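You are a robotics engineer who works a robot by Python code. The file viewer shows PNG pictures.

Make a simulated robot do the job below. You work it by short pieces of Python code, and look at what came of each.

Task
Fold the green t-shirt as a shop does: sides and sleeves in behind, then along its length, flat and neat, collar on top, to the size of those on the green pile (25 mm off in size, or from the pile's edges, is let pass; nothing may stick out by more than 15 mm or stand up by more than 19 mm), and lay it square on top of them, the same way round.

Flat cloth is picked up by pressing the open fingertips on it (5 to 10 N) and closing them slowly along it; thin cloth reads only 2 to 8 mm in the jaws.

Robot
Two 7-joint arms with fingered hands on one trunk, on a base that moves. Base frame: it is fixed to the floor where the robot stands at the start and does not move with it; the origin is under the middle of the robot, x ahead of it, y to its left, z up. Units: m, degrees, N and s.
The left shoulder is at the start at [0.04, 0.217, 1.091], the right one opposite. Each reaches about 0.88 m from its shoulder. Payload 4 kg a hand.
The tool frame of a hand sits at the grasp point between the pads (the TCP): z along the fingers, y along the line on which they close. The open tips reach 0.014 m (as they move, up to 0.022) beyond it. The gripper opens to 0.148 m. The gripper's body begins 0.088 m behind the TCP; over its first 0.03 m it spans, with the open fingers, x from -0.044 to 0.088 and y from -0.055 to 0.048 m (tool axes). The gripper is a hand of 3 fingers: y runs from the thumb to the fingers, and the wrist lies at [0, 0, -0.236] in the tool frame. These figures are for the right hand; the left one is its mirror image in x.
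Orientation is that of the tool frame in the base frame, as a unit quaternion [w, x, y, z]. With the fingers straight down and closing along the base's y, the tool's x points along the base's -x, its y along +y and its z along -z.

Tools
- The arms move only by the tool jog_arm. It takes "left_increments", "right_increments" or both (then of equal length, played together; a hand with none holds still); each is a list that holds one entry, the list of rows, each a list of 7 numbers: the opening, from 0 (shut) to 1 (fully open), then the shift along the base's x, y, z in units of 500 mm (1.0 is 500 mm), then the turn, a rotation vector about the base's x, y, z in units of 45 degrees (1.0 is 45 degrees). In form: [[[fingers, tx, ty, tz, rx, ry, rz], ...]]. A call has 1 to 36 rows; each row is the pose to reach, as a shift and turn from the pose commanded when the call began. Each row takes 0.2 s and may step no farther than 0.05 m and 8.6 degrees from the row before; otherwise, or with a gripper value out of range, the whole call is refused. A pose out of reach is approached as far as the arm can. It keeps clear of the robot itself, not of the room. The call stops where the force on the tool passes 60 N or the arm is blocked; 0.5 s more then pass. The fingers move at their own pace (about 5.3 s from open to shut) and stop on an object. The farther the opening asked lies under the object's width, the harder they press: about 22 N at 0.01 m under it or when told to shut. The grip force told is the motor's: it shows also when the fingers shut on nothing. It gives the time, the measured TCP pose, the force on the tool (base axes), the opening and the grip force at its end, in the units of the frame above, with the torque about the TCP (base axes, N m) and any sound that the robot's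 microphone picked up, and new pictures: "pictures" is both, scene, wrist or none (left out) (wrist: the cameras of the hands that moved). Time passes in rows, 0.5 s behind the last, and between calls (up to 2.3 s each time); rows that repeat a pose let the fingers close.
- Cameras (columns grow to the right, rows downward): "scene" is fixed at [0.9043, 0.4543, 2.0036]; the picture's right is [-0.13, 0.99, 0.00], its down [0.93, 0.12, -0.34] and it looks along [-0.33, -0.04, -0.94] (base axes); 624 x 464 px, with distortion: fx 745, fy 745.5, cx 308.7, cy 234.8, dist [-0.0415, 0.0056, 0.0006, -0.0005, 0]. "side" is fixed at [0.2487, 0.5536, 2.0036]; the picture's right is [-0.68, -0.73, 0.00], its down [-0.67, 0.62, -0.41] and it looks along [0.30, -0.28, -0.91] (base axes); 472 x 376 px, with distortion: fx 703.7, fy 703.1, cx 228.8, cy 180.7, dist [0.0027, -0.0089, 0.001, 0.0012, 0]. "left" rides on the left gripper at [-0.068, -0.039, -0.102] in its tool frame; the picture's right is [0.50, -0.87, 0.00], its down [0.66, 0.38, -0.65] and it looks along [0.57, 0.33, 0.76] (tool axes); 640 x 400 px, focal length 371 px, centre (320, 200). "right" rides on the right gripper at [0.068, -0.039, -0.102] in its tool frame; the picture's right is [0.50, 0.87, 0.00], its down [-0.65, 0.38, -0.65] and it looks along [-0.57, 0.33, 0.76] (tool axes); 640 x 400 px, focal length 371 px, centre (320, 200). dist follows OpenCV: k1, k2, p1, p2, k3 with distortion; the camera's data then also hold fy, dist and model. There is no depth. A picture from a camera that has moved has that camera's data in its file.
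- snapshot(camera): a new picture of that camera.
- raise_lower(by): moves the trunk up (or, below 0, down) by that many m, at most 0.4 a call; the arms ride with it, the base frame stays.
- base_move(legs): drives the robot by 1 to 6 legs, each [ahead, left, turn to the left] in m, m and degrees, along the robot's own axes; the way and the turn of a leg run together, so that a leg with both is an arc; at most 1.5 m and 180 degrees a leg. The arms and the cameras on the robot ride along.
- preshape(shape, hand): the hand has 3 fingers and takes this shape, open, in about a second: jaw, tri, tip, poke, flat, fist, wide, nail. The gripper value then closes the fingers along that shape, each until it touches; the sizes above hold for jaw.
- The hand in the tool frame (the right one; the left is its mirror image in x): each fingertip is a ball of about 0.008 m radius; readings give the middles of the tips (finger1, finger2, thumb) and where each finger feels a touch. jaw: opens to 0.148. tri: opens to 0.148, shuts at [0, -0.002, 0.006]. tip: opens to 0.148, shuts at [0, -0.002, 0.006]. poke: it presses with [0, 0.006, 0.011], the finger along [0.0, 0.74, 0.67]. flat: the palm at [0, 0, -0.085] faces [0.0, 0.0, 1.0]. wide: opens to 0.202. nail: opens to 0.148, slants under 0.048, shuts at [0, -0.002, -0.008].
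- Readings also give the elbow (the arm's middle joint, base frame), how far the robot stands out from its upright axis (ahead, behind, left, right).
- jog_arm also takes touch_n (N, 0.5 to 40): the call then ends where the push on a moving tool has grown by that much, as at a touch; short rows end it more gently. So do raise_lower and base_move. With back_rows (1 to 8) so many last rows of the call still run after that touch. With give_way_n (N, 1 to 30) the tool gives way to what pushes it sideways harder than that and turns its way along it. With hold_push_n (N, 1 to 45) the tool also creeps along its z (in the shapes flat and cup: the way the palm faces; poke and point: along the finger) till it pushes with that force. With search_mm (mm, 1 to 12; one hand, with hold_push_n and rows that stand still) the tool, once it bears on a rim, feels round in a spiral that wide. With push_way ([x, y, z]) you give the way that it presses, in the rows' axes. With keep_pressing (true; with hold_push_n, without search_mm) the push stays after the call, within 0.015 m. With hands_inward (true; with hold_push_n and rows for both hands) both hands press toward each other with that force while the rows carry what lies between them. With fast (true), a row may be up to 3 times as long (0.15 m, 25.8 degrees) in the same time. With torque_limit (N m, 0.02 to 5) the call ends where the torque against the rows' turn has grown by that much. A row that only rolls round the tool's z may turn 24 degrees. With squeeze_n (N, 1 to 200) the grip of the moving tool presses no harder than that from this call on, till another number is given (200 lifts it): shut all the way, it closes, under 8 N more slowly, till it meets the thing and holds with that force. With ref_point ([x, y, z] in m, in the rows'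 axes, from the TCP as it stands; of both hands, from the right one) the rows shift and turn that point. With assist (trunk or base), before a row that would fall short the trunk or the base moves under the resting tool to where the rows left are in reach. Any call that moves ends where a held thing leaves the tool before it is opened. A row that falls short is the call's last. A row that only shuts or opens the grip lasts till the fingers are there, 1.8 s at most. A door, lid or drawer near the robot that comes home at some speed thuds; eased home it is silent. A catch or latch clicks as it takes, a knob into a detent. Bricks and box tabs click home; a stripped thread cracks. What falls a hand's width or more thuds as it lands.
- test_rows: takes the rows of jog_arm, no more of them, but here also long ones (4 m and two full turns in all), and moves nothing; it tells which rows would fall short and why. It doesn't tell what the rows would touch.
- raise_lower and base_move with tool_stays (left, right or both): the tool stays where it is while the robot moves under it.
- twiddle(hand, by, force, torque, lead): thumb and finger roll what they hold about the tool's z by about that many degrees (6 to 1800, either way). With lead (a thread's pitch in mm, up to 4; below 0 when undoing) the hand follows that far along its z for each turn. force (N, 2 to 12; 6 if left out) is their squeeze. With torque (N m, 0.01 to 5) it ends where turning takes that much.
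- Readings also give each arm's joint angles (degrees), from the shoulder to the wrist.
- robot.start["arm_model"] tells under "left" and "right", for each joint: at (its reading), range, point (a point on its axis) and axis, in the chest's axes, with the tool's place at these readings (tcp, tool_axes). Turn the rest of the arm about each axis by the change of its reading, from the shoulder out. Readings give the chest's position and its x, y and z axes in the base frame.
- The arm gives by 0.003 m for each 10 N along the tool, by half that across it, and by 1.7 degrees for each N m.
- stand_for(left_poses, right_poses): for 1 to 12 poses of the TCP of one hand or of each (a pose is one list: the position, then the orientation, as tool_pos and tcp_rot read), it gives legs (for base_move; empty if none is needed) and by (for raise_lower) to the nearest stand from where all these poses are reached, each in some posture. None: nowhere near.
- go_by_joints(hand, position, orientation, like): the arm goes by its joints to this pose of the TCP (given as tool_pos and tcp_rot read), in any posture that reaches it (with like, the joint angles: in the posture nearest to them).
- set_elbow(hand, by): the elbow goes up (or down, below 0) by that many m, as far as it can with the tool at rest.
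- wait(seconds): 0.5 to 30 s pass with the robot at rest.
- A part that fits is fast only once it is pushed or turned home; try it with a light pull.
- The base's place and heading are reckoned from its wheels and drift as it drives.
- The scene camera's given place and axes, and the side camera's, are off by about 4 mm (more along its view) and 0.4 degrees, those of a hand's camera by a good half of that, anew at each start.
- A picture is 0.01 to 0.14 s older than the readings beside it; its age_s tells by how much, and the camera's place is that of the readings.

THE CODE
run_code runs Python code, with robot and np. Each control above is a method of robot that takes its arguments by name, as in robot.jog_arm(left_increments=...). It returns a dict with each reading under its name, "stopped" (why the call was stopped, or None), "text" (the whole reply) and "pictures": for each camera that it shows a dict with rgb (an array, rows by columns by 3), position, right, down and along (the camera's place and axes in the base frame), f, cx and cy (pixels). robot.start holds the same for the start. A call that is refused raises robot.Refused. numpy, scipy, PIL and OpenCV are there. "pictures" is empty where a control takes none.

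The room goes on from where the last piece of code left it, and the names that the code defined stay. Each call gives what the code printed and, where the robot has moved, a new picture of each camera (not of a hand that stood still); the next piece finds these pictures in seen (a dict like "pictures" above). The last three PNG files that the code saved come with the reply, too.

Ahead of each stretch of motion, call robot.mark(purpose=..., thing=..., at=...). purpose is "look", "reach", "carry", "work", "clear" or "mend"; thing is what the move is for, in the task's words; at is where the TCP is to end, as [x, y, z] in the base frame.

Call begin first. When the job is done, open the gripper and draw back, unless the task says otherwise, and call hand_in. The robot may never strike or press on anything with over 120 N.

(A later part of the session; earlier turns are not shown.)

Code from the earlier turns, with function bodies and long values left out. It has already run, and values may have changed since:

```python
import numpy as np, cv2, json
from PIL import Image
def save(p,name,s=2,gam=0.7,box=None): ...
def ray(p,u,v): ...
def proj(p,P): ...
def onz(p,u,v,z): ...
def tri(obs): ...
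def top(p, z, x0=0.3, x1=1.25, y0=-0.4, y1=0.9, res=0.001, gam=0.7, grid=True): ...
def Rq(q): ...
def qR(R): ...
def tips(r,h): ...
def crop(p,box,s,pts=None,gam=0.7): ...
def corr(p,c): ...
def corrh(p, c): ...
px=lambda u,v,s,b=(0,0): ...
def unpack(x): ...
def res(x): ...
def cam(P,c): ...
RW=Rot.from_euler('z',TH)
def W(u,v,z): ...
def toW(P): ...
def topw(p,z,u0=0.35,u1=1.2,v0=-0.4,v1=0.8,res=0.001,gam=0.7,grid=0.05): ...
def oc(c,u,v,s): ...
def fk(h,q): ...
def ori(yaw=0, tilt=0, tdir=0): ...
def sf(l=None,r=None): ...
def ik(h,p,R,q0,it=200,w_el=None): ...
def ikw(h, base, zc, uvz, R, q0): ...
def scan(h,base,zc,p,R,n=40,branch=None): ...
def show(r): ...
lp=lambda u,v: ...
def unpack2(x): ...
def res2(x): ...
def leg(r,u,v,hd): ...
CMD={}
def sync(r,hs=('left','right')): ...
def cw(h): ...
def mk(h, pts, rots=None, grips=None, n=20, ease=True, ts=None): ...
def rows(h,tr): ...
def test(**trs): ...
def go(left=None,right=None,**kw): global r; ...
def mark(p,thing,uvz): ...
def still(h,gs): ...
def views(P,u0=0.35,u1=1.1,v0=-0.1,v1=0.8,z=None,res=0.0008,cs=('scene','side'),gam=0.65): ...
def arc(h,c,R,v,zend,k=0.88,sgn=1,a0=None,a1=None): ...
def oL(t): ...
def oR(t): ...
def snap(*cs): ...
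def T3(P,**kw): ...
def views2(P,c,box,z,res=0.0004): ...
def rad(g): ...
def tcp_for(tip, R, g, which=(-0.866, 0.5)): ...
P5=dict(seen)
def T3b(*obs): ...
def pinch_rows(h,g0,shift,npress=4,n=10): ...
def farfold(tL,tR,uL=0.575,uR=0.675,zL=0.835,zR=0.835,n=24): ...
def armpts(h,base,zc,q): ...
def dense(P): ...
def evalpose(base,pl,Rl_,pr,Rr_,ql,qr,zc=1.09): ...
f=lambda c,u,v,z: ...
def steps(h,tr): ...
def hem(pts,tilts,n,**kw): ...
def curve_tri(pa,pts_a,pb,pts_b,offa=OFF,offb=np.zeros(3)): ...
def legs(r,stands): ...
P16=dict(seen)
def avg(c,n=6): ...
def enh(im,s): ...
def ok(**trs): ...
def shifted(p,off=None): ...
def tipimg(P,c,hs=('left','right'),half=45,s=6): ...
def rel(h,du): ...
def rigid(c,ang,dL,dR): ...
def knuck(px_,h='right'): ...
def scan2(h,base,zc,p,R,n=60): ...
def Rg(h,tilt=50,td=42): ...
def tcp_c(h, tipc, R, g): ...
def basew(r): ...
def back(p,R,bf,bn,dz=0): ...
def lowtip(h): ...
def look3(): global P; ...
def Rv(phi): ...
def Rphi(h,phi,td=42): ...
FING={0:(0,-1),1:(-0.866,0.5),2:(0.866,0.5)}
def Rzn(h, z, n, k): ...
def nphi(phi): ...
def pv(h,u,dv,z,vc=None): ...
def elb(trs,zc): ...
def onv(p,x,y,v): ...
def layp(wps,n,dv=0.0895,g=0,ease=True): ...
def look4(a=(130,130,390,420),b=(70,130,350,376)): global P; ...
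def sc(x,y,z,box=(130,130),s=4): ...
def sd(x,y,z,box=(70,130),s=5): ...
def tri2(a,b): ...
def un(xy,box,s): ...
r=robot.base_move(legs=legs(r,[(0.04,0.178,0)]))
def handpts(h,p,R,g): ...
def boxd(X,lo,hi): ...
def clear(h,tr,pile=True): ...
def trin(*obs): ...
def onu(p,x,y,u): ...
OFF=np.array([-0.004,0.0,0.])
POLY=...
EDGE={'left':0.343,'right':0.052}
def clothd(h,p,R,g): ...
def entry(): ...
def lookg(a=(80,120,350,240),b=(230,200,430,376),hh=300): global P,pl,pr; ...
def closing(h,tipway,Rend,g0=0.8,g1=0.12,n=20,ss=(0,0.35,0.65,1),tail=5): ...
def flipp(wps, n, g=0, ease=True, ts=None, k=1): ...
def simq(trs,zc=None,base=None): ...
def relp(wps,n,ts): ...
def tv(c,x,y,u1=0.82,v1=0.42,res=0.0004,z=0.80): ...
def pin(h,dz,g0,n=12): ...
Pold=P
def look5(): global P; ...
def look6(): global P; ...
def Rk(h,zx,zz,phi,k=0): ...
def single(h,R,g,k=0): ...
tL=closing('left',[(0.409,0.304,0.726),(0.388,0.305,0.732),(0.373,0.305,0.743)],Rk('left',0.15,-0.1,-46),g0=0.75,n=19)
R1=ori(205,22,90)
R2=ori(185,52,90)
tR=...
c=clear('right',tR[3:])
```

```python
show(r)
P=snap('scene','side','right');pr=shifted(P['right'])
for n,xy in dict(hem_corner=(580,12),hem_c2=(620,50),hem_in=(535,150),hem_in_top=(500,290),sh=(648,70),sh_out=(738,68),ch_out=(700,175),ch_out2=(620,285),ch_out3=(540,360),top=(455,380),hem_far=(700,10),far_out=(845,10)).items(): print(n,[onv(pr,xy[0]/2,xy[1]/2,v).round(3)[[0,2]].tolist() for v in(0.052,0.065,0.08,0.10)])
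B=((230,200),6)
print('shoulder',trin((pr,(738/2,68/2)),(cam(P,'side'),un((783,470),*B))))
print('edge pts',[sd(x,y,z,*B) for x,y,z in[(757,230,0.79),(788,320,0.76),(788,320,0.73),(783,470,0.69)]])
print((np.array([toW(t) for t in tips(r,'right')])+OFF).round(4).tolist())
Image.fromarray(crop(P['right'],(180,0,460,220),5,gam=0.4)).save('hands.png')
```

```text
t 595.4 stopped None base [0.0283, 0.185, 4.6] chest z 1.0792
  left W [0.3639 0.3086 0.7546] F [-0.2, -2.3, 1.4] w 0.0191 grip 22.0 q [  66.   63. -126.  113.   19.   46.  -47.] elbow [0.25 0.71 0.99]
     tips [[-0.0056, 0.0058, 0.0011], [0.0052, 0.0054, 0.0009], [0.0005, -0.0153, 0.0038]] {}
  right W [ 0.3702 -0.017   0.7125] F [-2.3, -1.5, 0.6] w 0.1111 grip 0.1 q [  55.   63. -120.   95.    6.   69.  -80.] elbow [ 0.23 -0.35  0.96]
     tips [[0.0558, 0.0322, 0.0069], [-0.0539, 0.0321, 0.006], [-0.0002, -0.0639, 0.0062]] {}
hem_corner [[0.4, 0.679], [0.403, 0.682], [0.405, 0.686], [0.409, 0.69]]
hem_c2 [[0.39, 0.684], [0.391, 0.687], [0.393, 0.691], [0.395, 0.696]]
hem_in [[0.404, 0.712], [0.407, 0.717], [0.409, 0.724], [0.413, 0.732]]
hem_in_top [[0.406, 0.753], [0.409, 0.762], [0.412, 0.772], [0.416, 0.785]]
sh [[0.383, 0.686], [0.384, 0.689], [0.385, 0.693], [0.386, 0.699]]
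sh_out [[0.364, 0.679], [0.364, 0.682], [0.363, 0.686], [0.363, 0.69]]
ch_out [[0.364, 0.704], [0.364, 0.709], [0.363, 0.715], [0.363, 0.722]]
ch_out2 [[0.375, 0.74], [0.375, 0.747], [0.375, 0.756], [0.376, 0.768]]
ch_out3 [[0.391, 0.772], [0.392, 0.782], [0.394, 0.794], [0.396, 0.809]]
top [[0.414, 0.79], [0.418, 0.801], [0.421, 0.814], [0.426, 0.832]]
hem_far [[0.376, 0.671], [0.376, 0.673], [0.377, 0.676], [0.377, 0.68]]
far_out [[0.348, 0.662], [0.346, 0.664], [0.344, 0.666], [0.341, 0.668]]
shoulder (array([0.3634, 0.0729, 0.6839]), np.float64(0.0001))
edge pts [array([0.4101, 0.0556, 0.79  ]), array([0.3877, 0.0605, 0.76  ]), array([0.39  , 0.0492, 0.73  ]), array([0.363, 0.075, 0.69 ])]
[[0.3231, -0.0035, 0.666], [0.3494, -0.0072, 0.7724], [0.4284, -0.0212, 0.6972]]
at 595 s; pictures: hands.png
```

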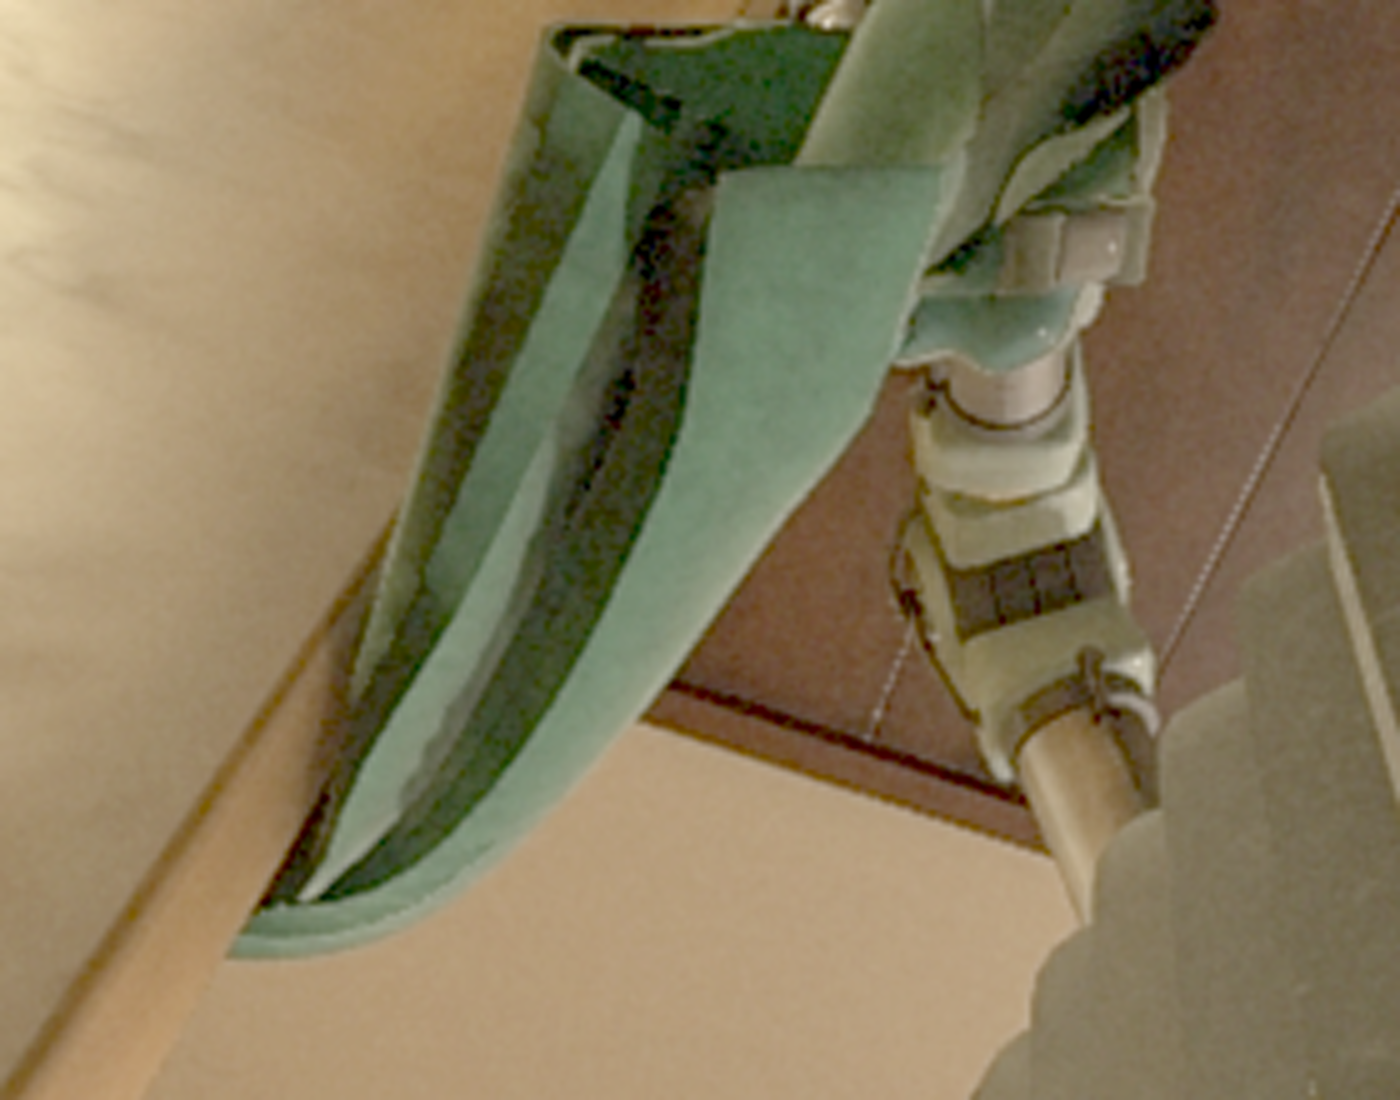

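```python
POLY['right']=np.array([(0.414,0.783),(0.411,0.76),(0.409,0.72),(0.405,0.683),(0.38,0.665),(0.36,0.675),(0.362,0.712),(0.374,0.75),(0.392,0.785),(0.414,0.806)]);EDGE['right']=0.055
Re=Rk('right',0.2,0.0,-80)
tR=mk('right',[(0.372,0.012,0.729),(0.372,0.112,0.731)],[Re,Re],[0.75,0.75],n=16,ts=np.array([0,0.3,1]))
c=clear('right',tR);print(c,min(clothd('right',*t) for t in tR[:-3]),handpts('right',*tR[-1])[0][[8,17,26]].round(3))
if c[0]>0.004 and ok(right=tR):
    go(right=tR)
    P=snap('scene','side','right');pr=shifted(P['right'])
    Image.fromarray(crop(P['right'],(0,0,640,400),2,gam=0.42)).save('hands.png')
```

```text
(0.0114, 14, 'thumb') (0.0053, 0) [[0.434 0.106 0.72 ]
 [0.352 0.122 0.791]
 [0.333 0.126 0.682]]
t 599.2 stopped None base [0.0283, 0.185, 4.6] chest z 1.0782
  left W [0.3638 0.3088 0.7545] F [-0.4, -2.1, 1.6] w 0.0191 grip 22.0 q [  66.   63. -126.  113.   19.   46.  -47.] elbow [0.25 0.71 0.99]
     tips [[-0.0056, 0.0058, 0.0011], [0.0052, 0.0054, 0.0009], [0.0005, -0.0153, 0.0038]] {}
  right W [0.3765 0.1139 0.7307] F [-3.1, -1.4, 0.9] w 0.1111 grip 0.0 q [  49.   54. -110.  109.   27.   42.  -88.] elbow [ 0.26 -0.32  0.92]
     tips [[0.0558, 0.0322, 0.0069], [-0.0539, 0.0321, 0.006], [-0.0002, -0.0639, 0.0062]] {}
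at 599 s; pictures: scene, right, side, hands.png
```

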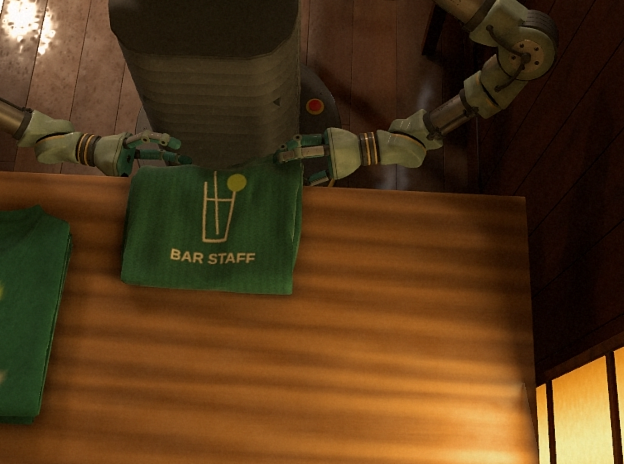

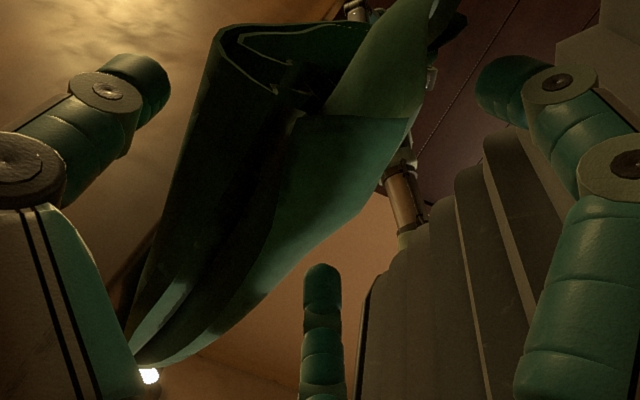

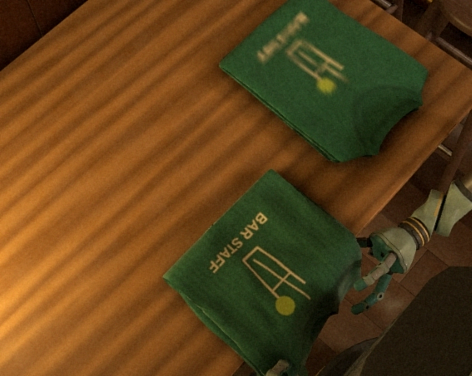

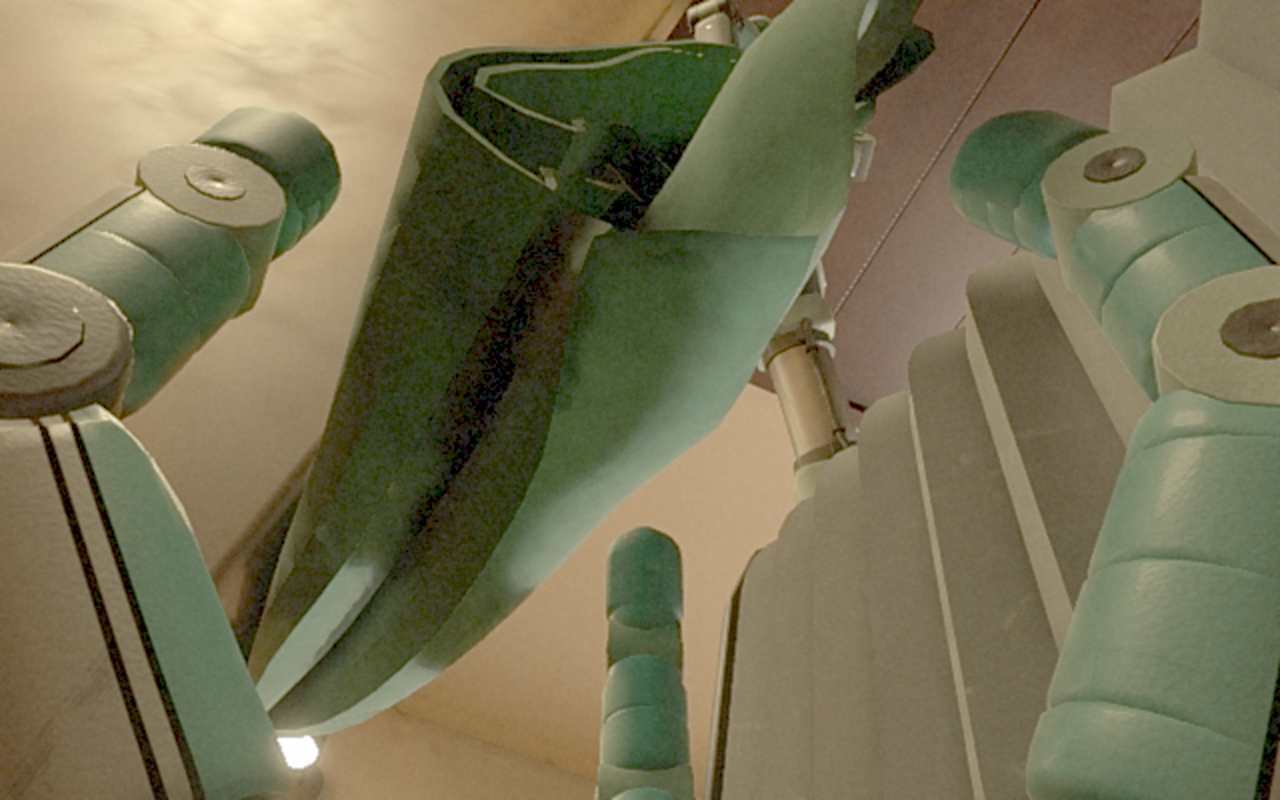

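```python
def rayw(p,x,y):
    o,d=ray(p,x,y);d=toW(d);return toW(o),d/np.linalg.norm(d)
def isect(a0,a1,o,d):
    a0=np.array(a0);e=np.array(a1)-a0;t=np.linalg.lstsq(np.stack([e,-d],1),o-a0,rcond=None)[0]
    return ((a0+t[0]*e+o+t[1]*d)/2).round(3),round(np.linalg.norm(a0+t[0]*e-o-t[1]*d),4)
print('hem corner',isect((0.400,0.052,0.679),(0.409,0.10,0.690),*rayw(pr,437/2,62/2)))
print('hem c2',isect((0.39,0.052,0.684),(0.395,0.10,0.696),*rayw(pr,550/2,185/2)))
print('sh',isect((0.383,0.052,0.686),(0.386,0.10,0.699),*rayw(pr,592/2,235/2)))
print('sh out',isect((0.364,0.052,0.679),(0.363,0.10,0.690),*rayw(pr,815/2,237/2)))
for xy in[(385,250),(340,390),(300,520)]: print([onv(pr,xy[0]/2,xy[1]/2,v).round(3)[[0,2]].tolist() for v in(0.06,0.08,0.10,0.12)])
```

```text
hem corner (array([0.407, 0.091, 0.688]), np.float64(0.0))
hem c2 (array([0.392, 0.084, 0.692]), np.float64(0.0029))
sh (array([0.384, 0.078, 0.693]), np.float64(0.0006))
sh out (array([0.363, 0.082, 0.686]), np.float64(0.0007))
[[0.398, 0.692], [0.406, 0.706], [0.413, 0.72], [0.421, 0.734]]
[[0.4, 0.709], [0.409, 0.73], [0.417, 0.75], [0.426, 0.771]]
[[0.403, 0.731], [0.412, 0.76], [0.422, 0.789], [0.431, 0.818]]
at 599 s; pictures: none, as the robot has not moved
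```

```python
sync(r,['right'])
tR=closing('right',[(0.409,0.114,0.722),(0.386,0.114,0.728),(0.369,0.111,0.740)],Rk('right',0.15,-0.1,-46),g0=0.75,n=19)
c=clear('right',tR);print(c)
if c[0]>0.004 and ok(right=tR):
    go(right=tR)
    P=snap('scene','side','right','left')
    Image.fromarray(np.vstack([crop(P['left'],(0,0,640,400),2,gam=0.42),crop(P['right'],(0,0,640,400),2,gam=0.42)])).save('hands.png')
    Image.fromarray(crop(P['side'],(230,200,430,376),6,gam=0.5)).save('b.png')
```

```text
(0.0107, 5, 'thumb')
t 604.6 stopped None base [0.0283, 0.185, 4.6] chest z 1.079
  left W [0.3638 0.3088 0.7545] F [0.1, -2.3, 1.1] w 0.0191 grip 22.4 q [  66.   63. -126.  113.   19.   46.  -47.] elbow [0.25 0.71 0.99]
     tips [[-0.0056, 0.0058, 0.0011], [0.0052, 0.0054, 0.0009], [0.0005, -0.0153, 0.0038]] {}
  right W [0.3608 0.1078 0.7523] F [-2.3, -0.8, 0.5] w 0.016 grip 21.7 q [  64.   56. -126.  117.   37.   37.  -60.] elbow [ 0.28 -0.33  0.97]
     tips [[0.0053, 0.0061, 0.0013], [-0.0055, 0.0051, 0.002], [-0.0005, -0.0132, 0.004]] {}
at 605 s; pictures: scene, right, side, hands.png, b.png
```

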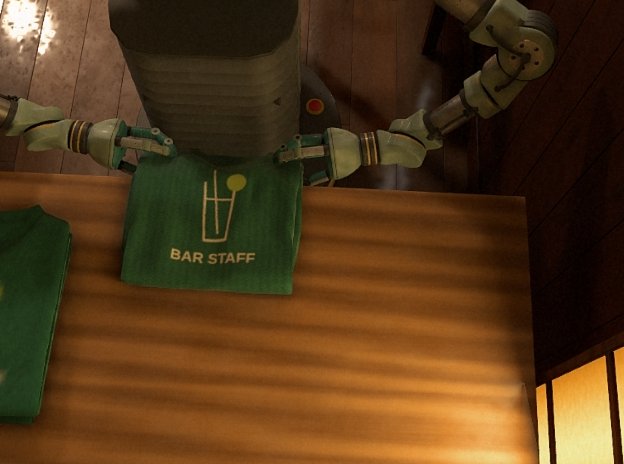

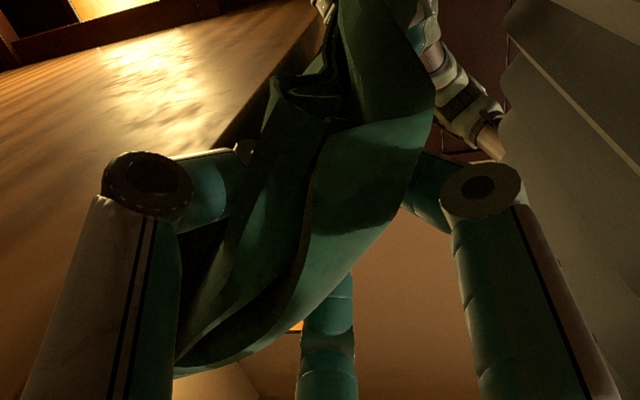

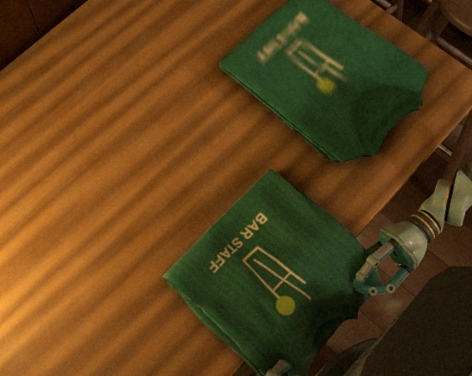

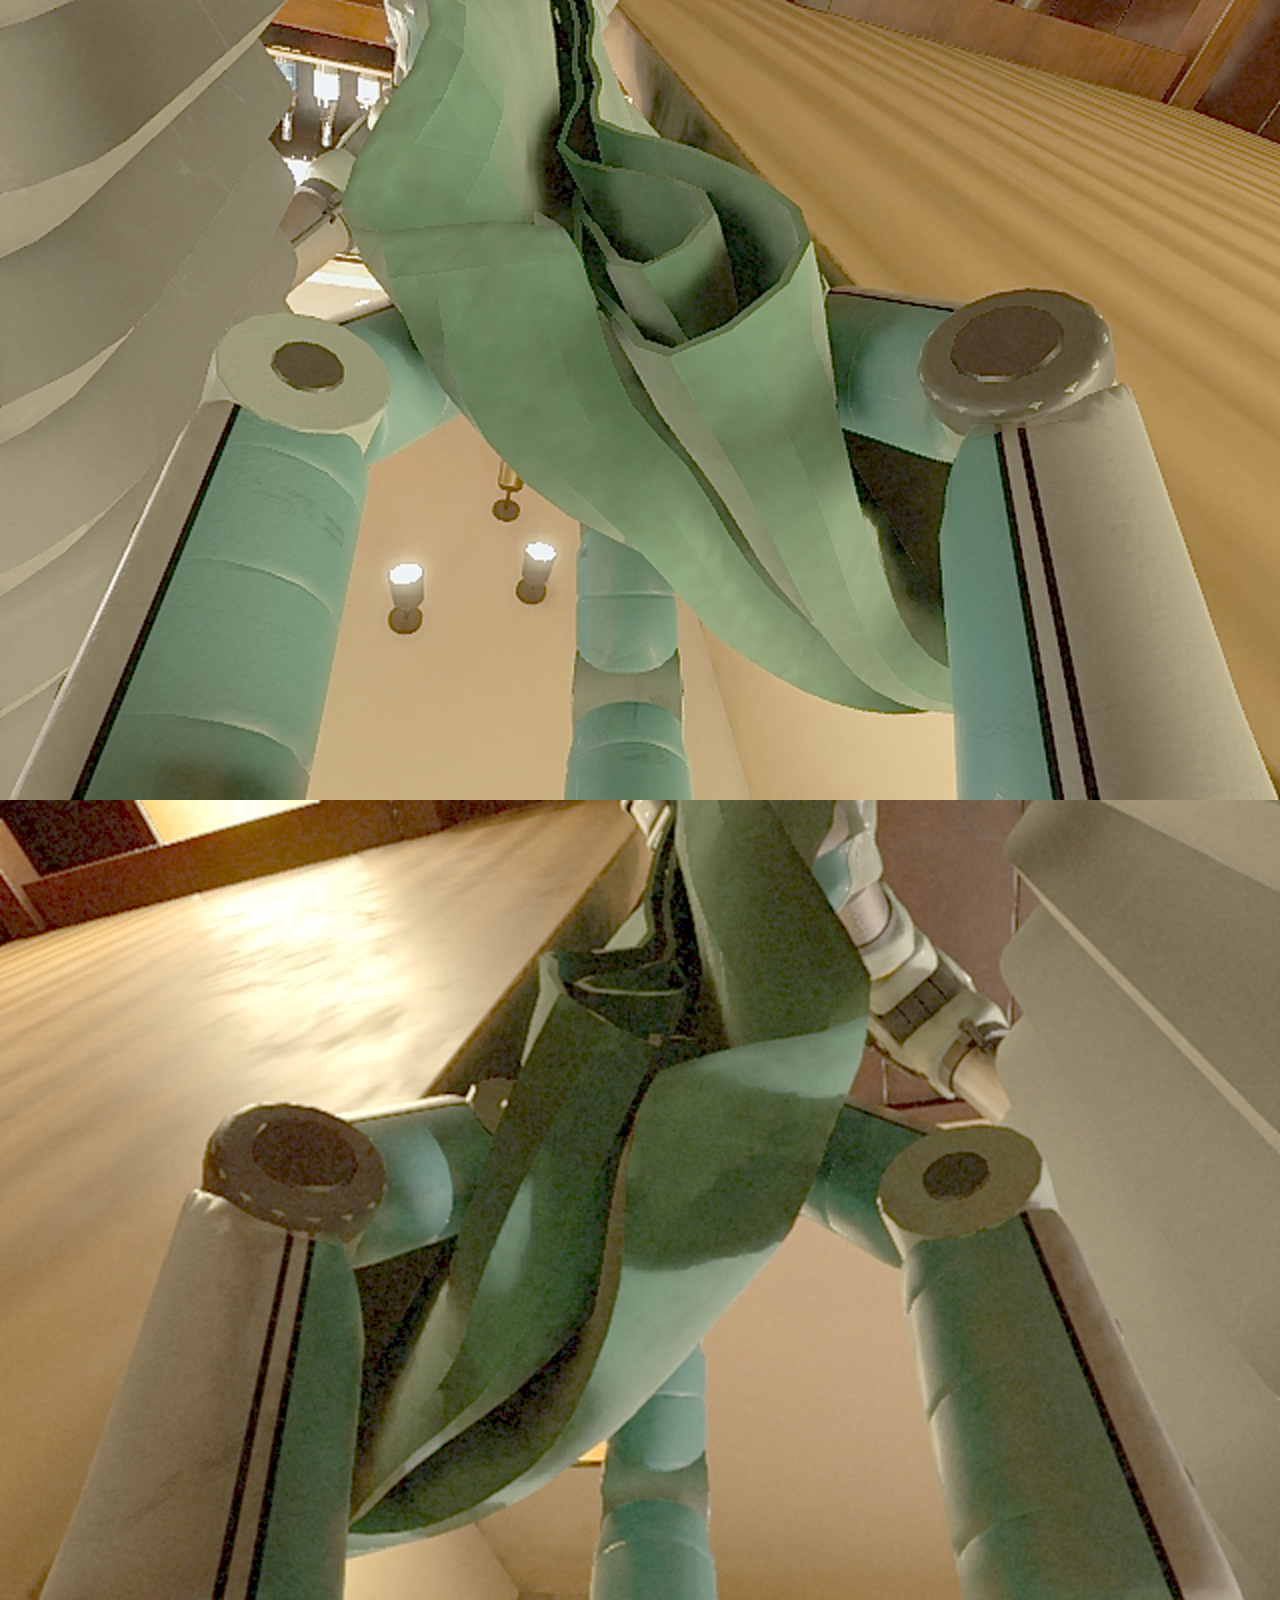

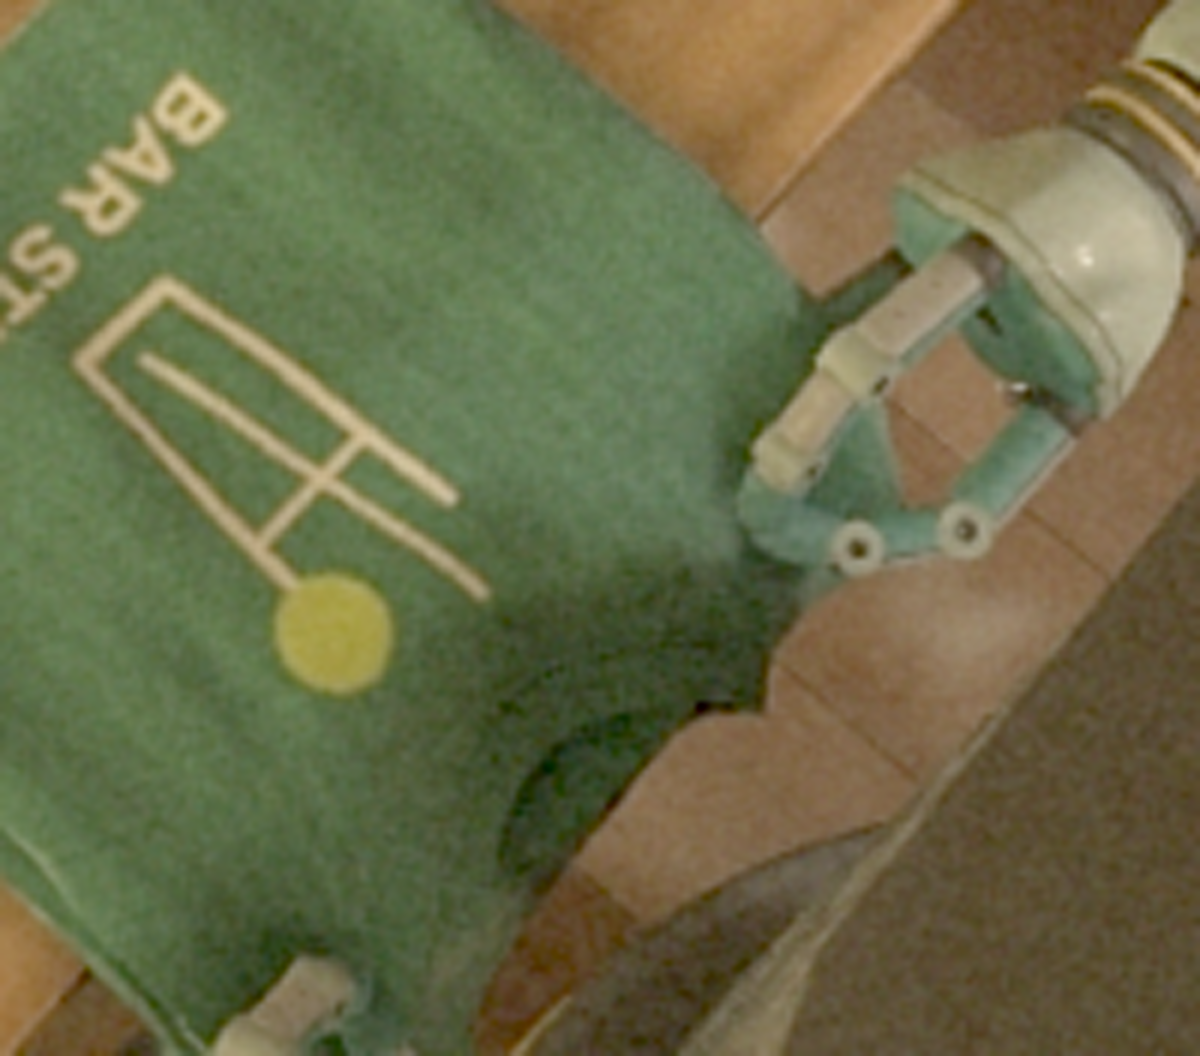

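```python
P.update({c:avg(c,10) for c in('scene','side')})
PILE0=dict(P)
Image.fromarray(topw(cam(P,'side'),0.813,0.44,0.90,-0.39,0.03,0.0004,0.6)).save('top_side.png')
Image.fromarray(topw(cam(P,'scene'),0.813,0.44,0.90,-0.39,0.03,0.0004,0.6)).save('top_scene.png')
Image.fromarray(crop(P['side'],(340,0,472,260),5,gam=0.45)).save('b.png')
print('stool foot',sd(437,207,0.0,(0,0),1),'base rim',sc(341,150,0.15,(0,0),1),sc(137,140,0.15,(0,0),1),sc(341,150,0.25,(0,0),1),sc(137,140,0.25,(0,0),1))
print({k:v for k,v in r.items() if 'stand' in k or 'out' in k})
```

```text
stool foot [ 0.3636 -0.4998  0.    ] base rim [0.0321 0.4442 0.15  ] [ 0.0307 -0.1188  0.15  ] [0.0811 0.4405 0.25  ] [ 0.0798 -0.0921  0.25  ]
{"right joints allow a turn about the tool's z of": [250.0, -200.0], 'stands out': [0.36, 0.28, 0.61, 0.58]}
at 605 s; pictures: top_side.png, top_scene.png, b.png
```

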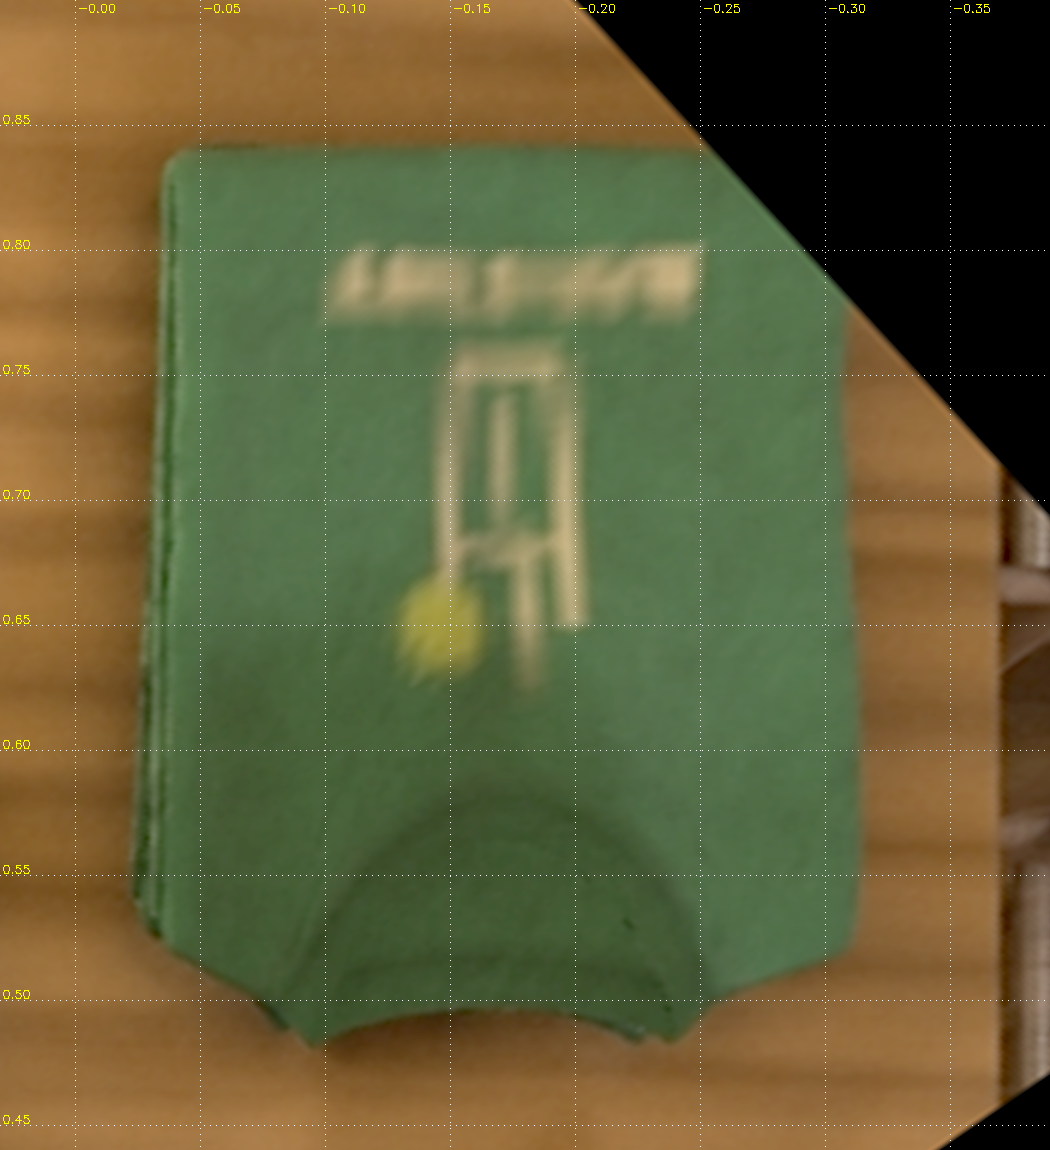

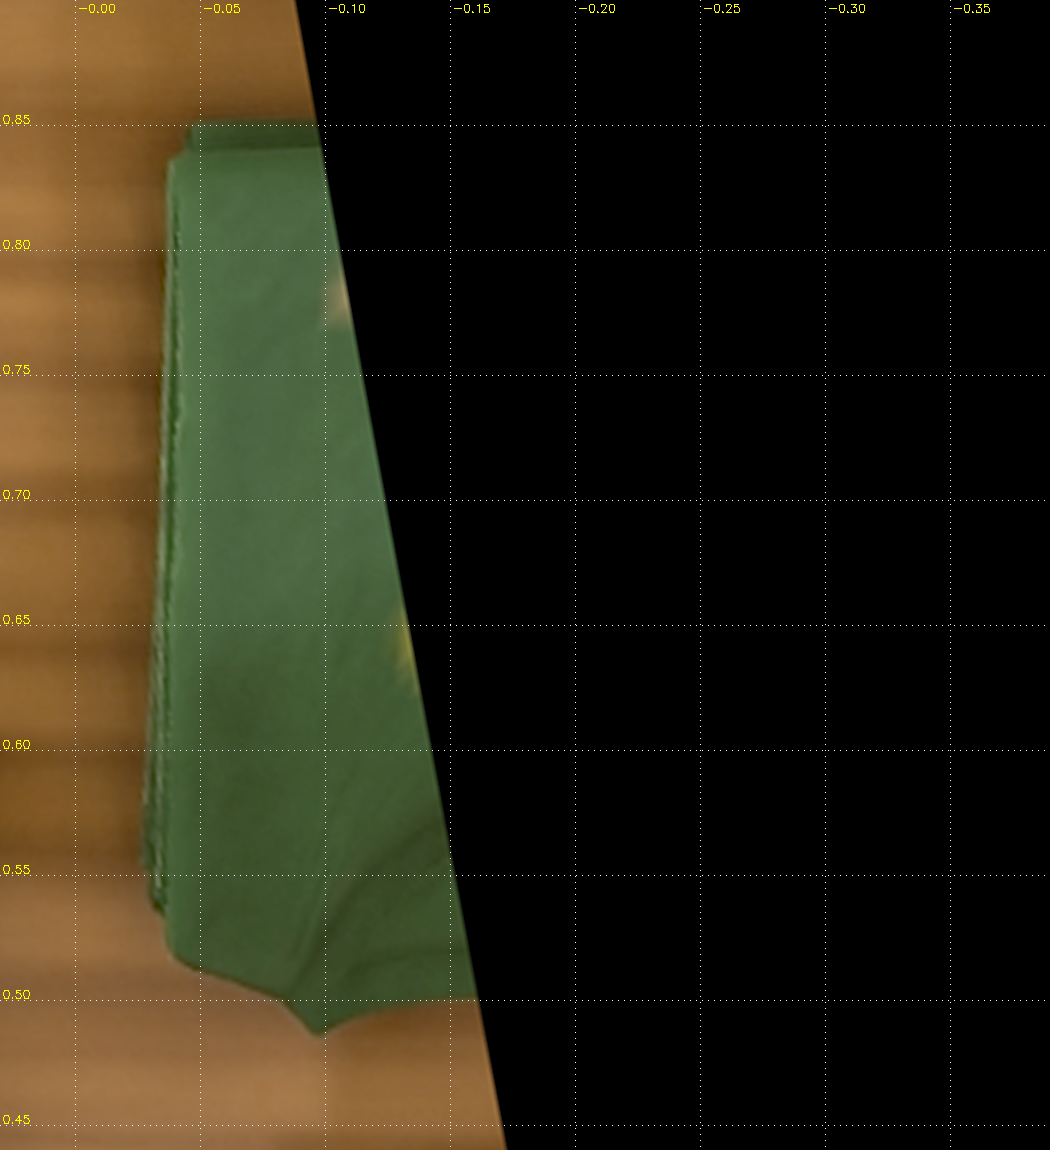

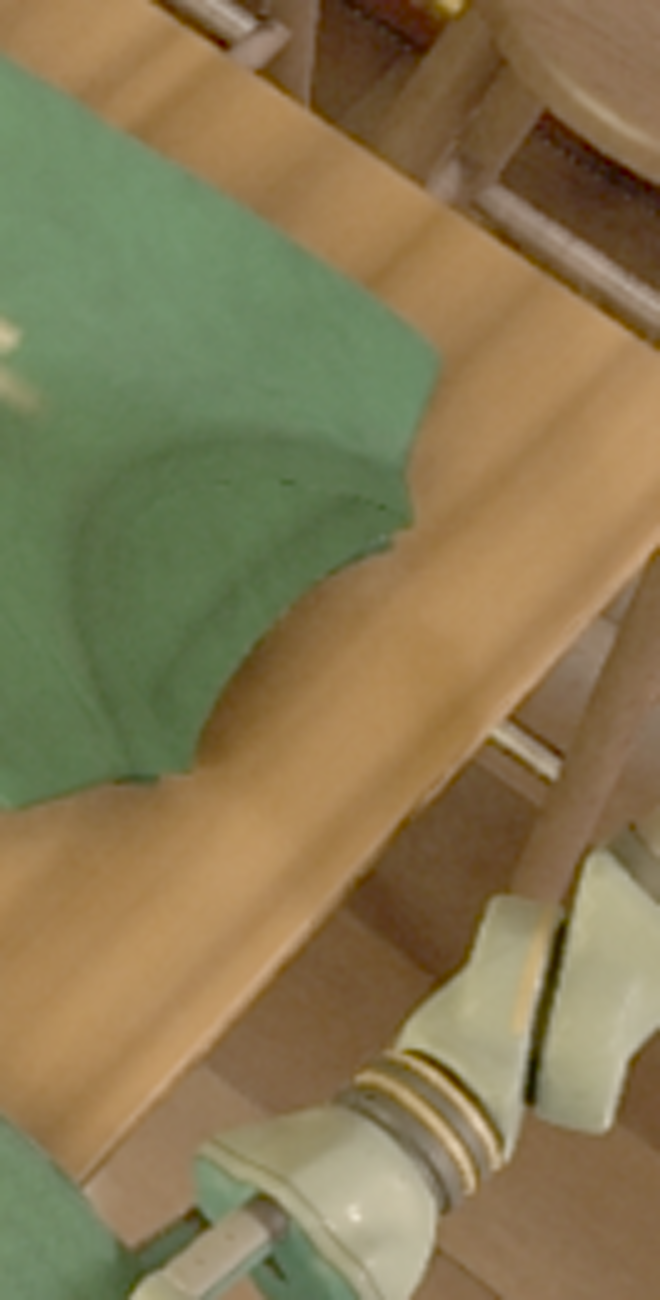

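```python
for z in(0.15,0.2,0.25): print('rail',z,sd(430,1,z,(0,0),1))
for z in(0.65,0.75,0.8): print('seat edge',z,sd(450,20,z,(0,0),1),sd(471,36,z,(0,0),1))
cands=[]
for n,v in list(globals().items()):
    if isinstance(v,dict) and isinstance(v.get('left'),dict) and 'rgb' in v['left']:
        p=v['left'];al=toW(np.array(p['along']))
        if al[1]<-0.55 and al[2]>-0.72: print(n,toW(np.array(p['position'])).round(2),al.round(2))
Image.fromarray(crop(P['left'],(0,0,640,400),2,gam=0.42)).save('a.png')
Image.fromarray(np.vstack([crop(P5['left'],(0,0,640,400),2,gam=0.5),crop(P16['left'],(0,0,640,400),2,gam=0.5)])).save('b.png')
Image.fromarray(crop(Pold['right'],(0,0,640,400),2,gam=0.42)).save('hands.png')
```

```text
rail 0.15 [ 0.7987 -0.9995  0.15  ]
rail 0.2 [ 0.7852 -0.9583  0.2   ]
rail 0.25 [ 0.7716 -0.917   0.25  ]
seat edge 0.65 [ 0.5959 -0.5737  0.65  ] [ 0.5338 -0.5693  0.65  ]
seat edge 0.75 [ 0.5737 -0.4922  0.75  ] [ 0.5162 -0.4881  0.75  ]
seat edge 0.8 [ 0.5626 -0.4515  0.8   ] [ 0.5074 -0.4475  0.8   ]
seen [0.33 0.41 0.69] [ 0.28 -0.78  0.56]
P5 [0.45 0.61 0.93] [ 0.51 -0.69 -0.52]
P6 [0.6  0.62 0.89] [ 0.52 -0.69 -0.51]
P7 [0.63 0.61 1.01] [ 0.24 -0.69 -0.68]
P8 [0.95 0.45 1.01] [-0.18 -0.71 -0.68]
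P15 [0.49 0.15 0.97] [ 0.   -0.7  -0.71]
P16 [0.49 0.68 0.94] [ 0.   -0.75 -0.66]
P [0.33 0.41 0.69] [ 0.28 -0.78  0.56]
PILE0 [0.33 0.41 0.69] [ 0.28 -0.78  0.56]
at 605 s; pictures: a.png, b.png, hands.png
```

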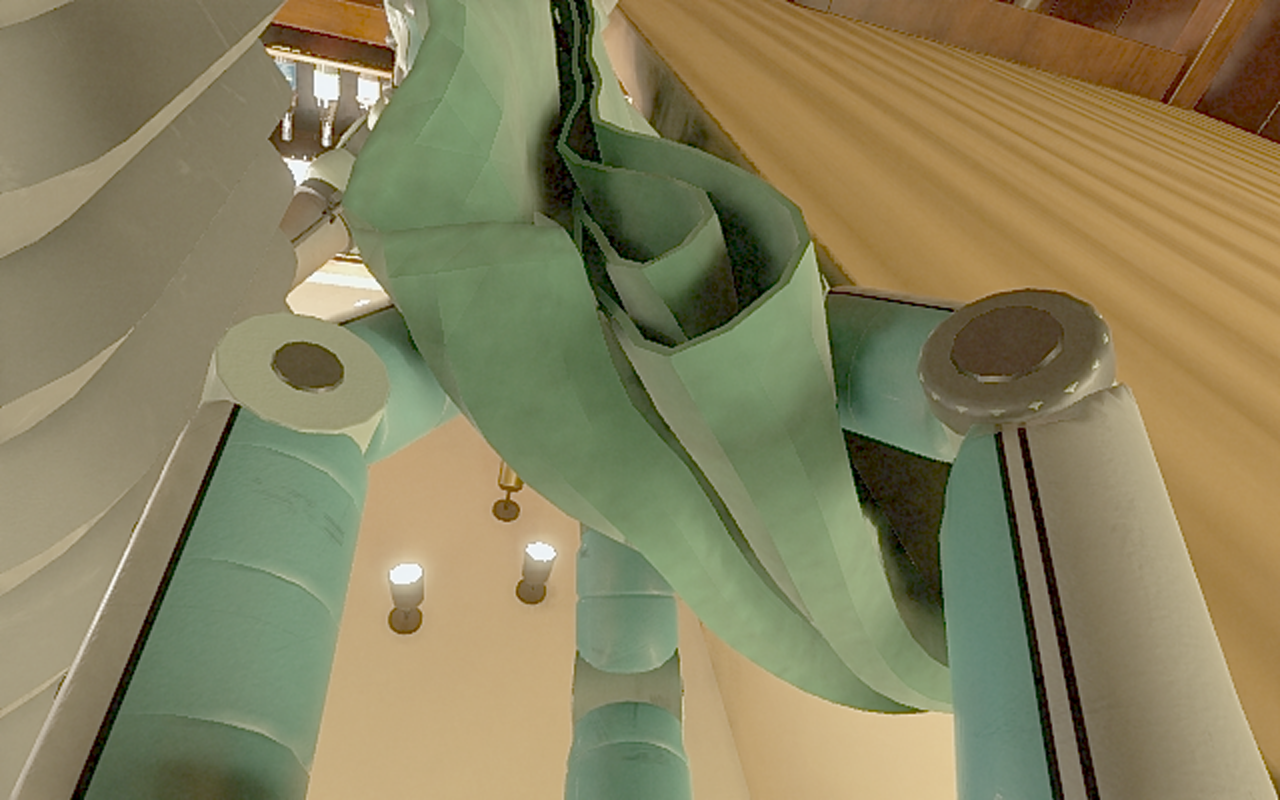

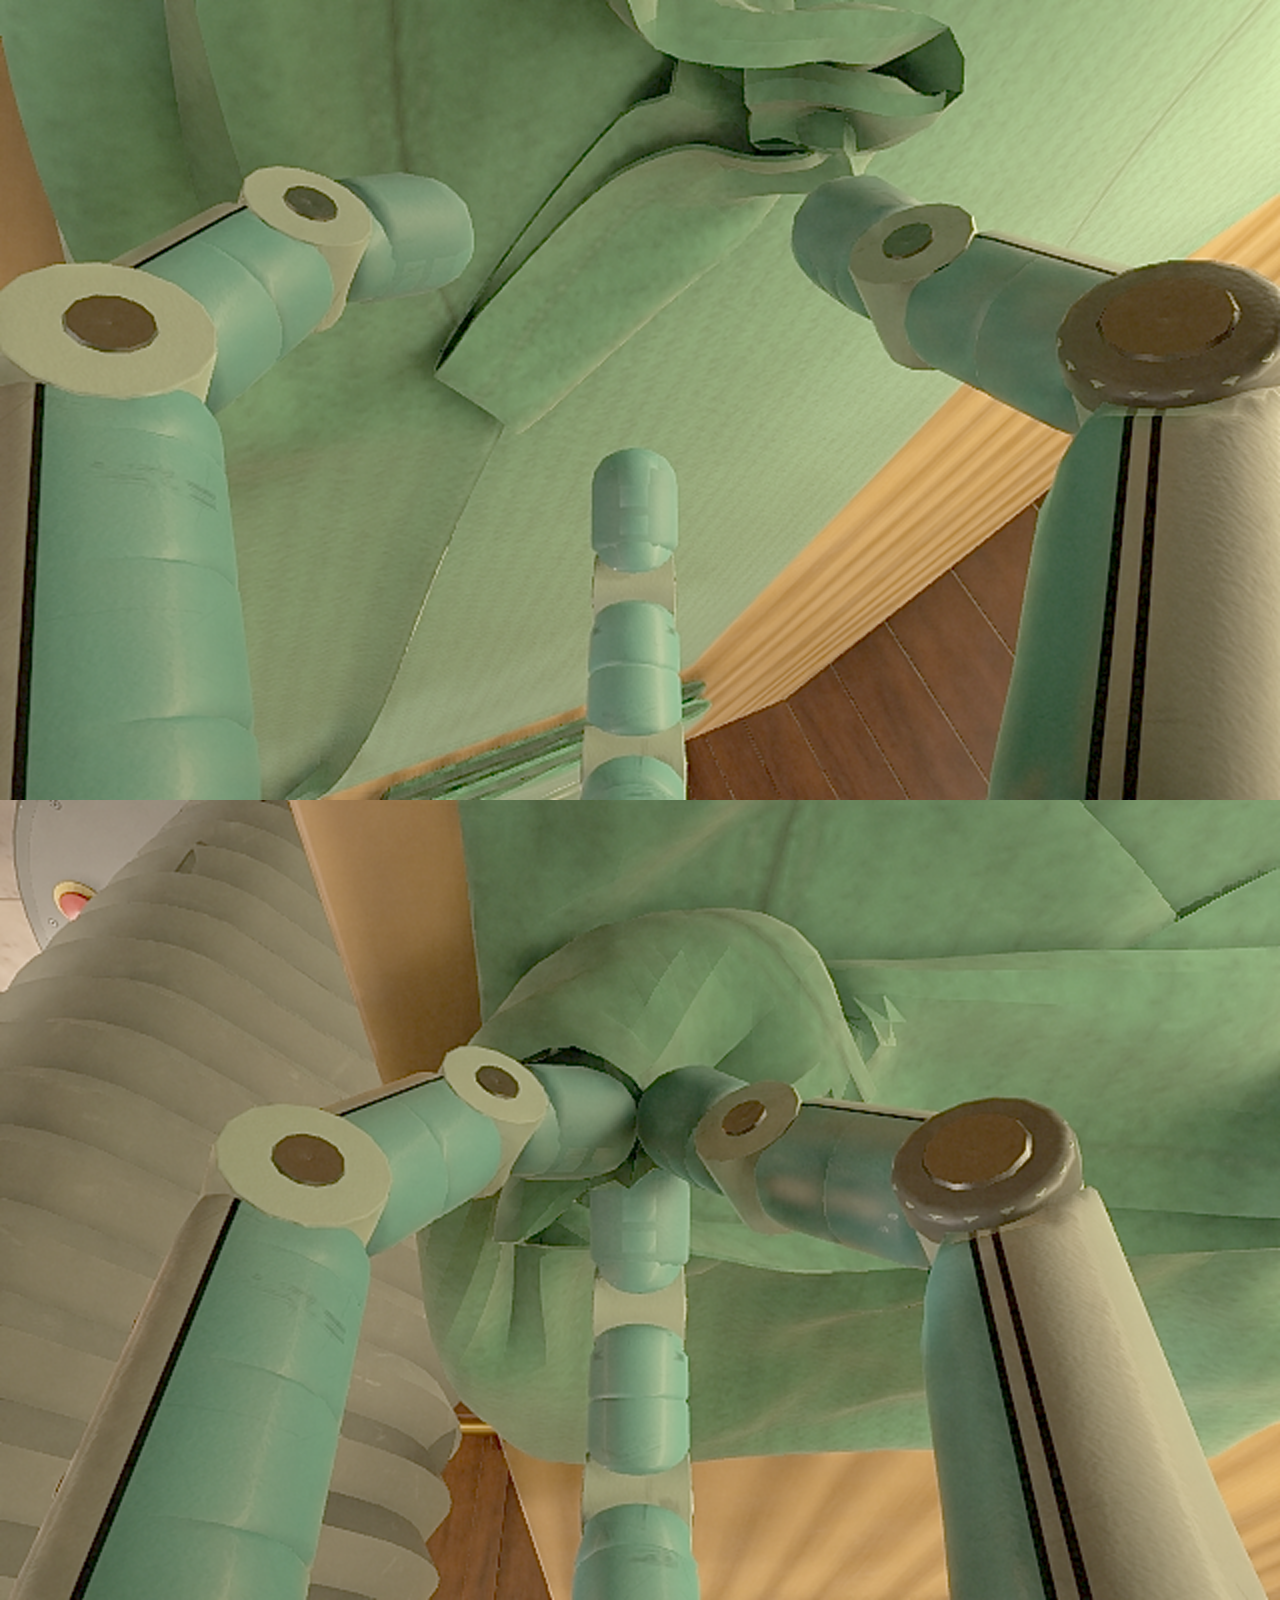

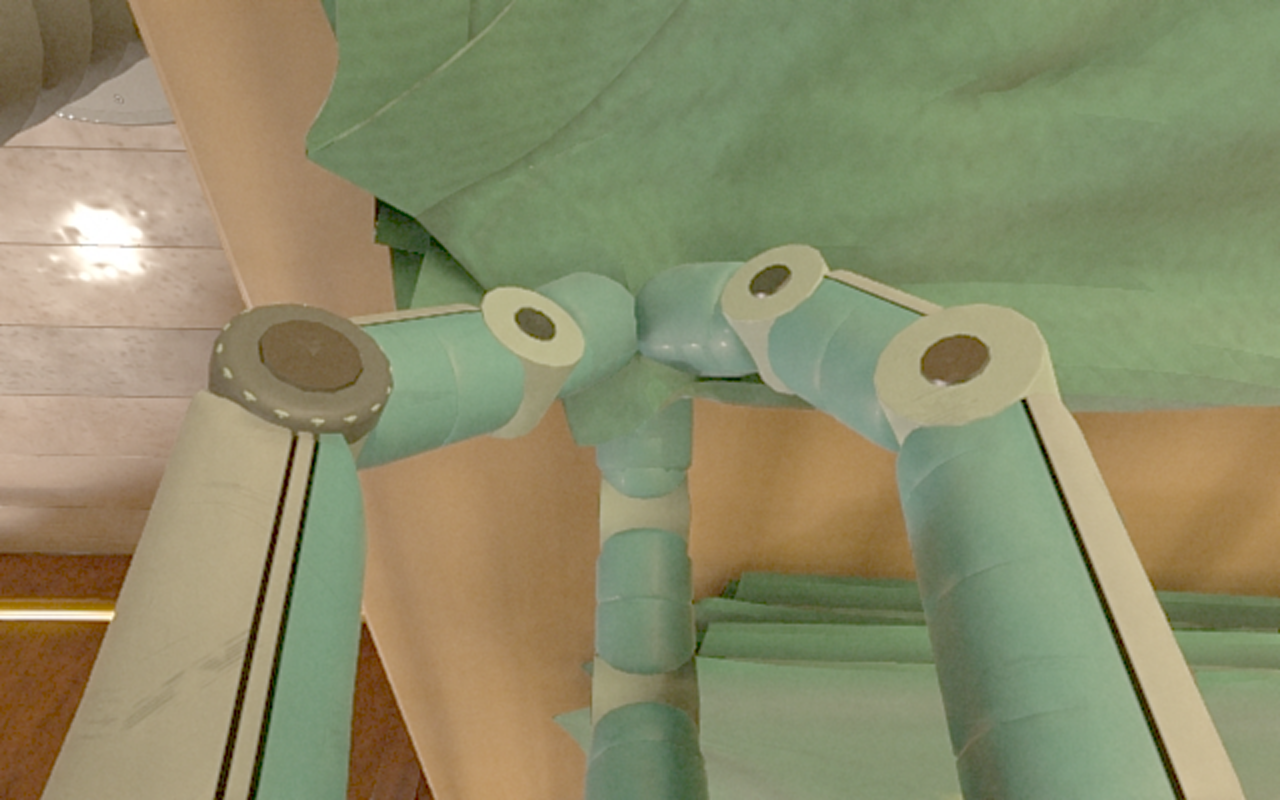

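```python
P=snap('left','right');P.update({c:avg(c,3) for c in('scene','side')})
Image.fromarray(crop(P['scene'],(0,0,624,464),2,gam=0.7)).save('a.png')
Image.fromarray(crop(P['side'],(0,0,472,376),2,gam=0.7)).save('b.png')
Image.fromarray(np.vstack([crop(P['left'],(0,0,640,400),1,gam=0.6),crop(P['right'],(0,0,640,400),1,gam=0.6)])).save('hands.png')
```

```text
at 605 s; pictures: a.png, b.png, hands.png
```

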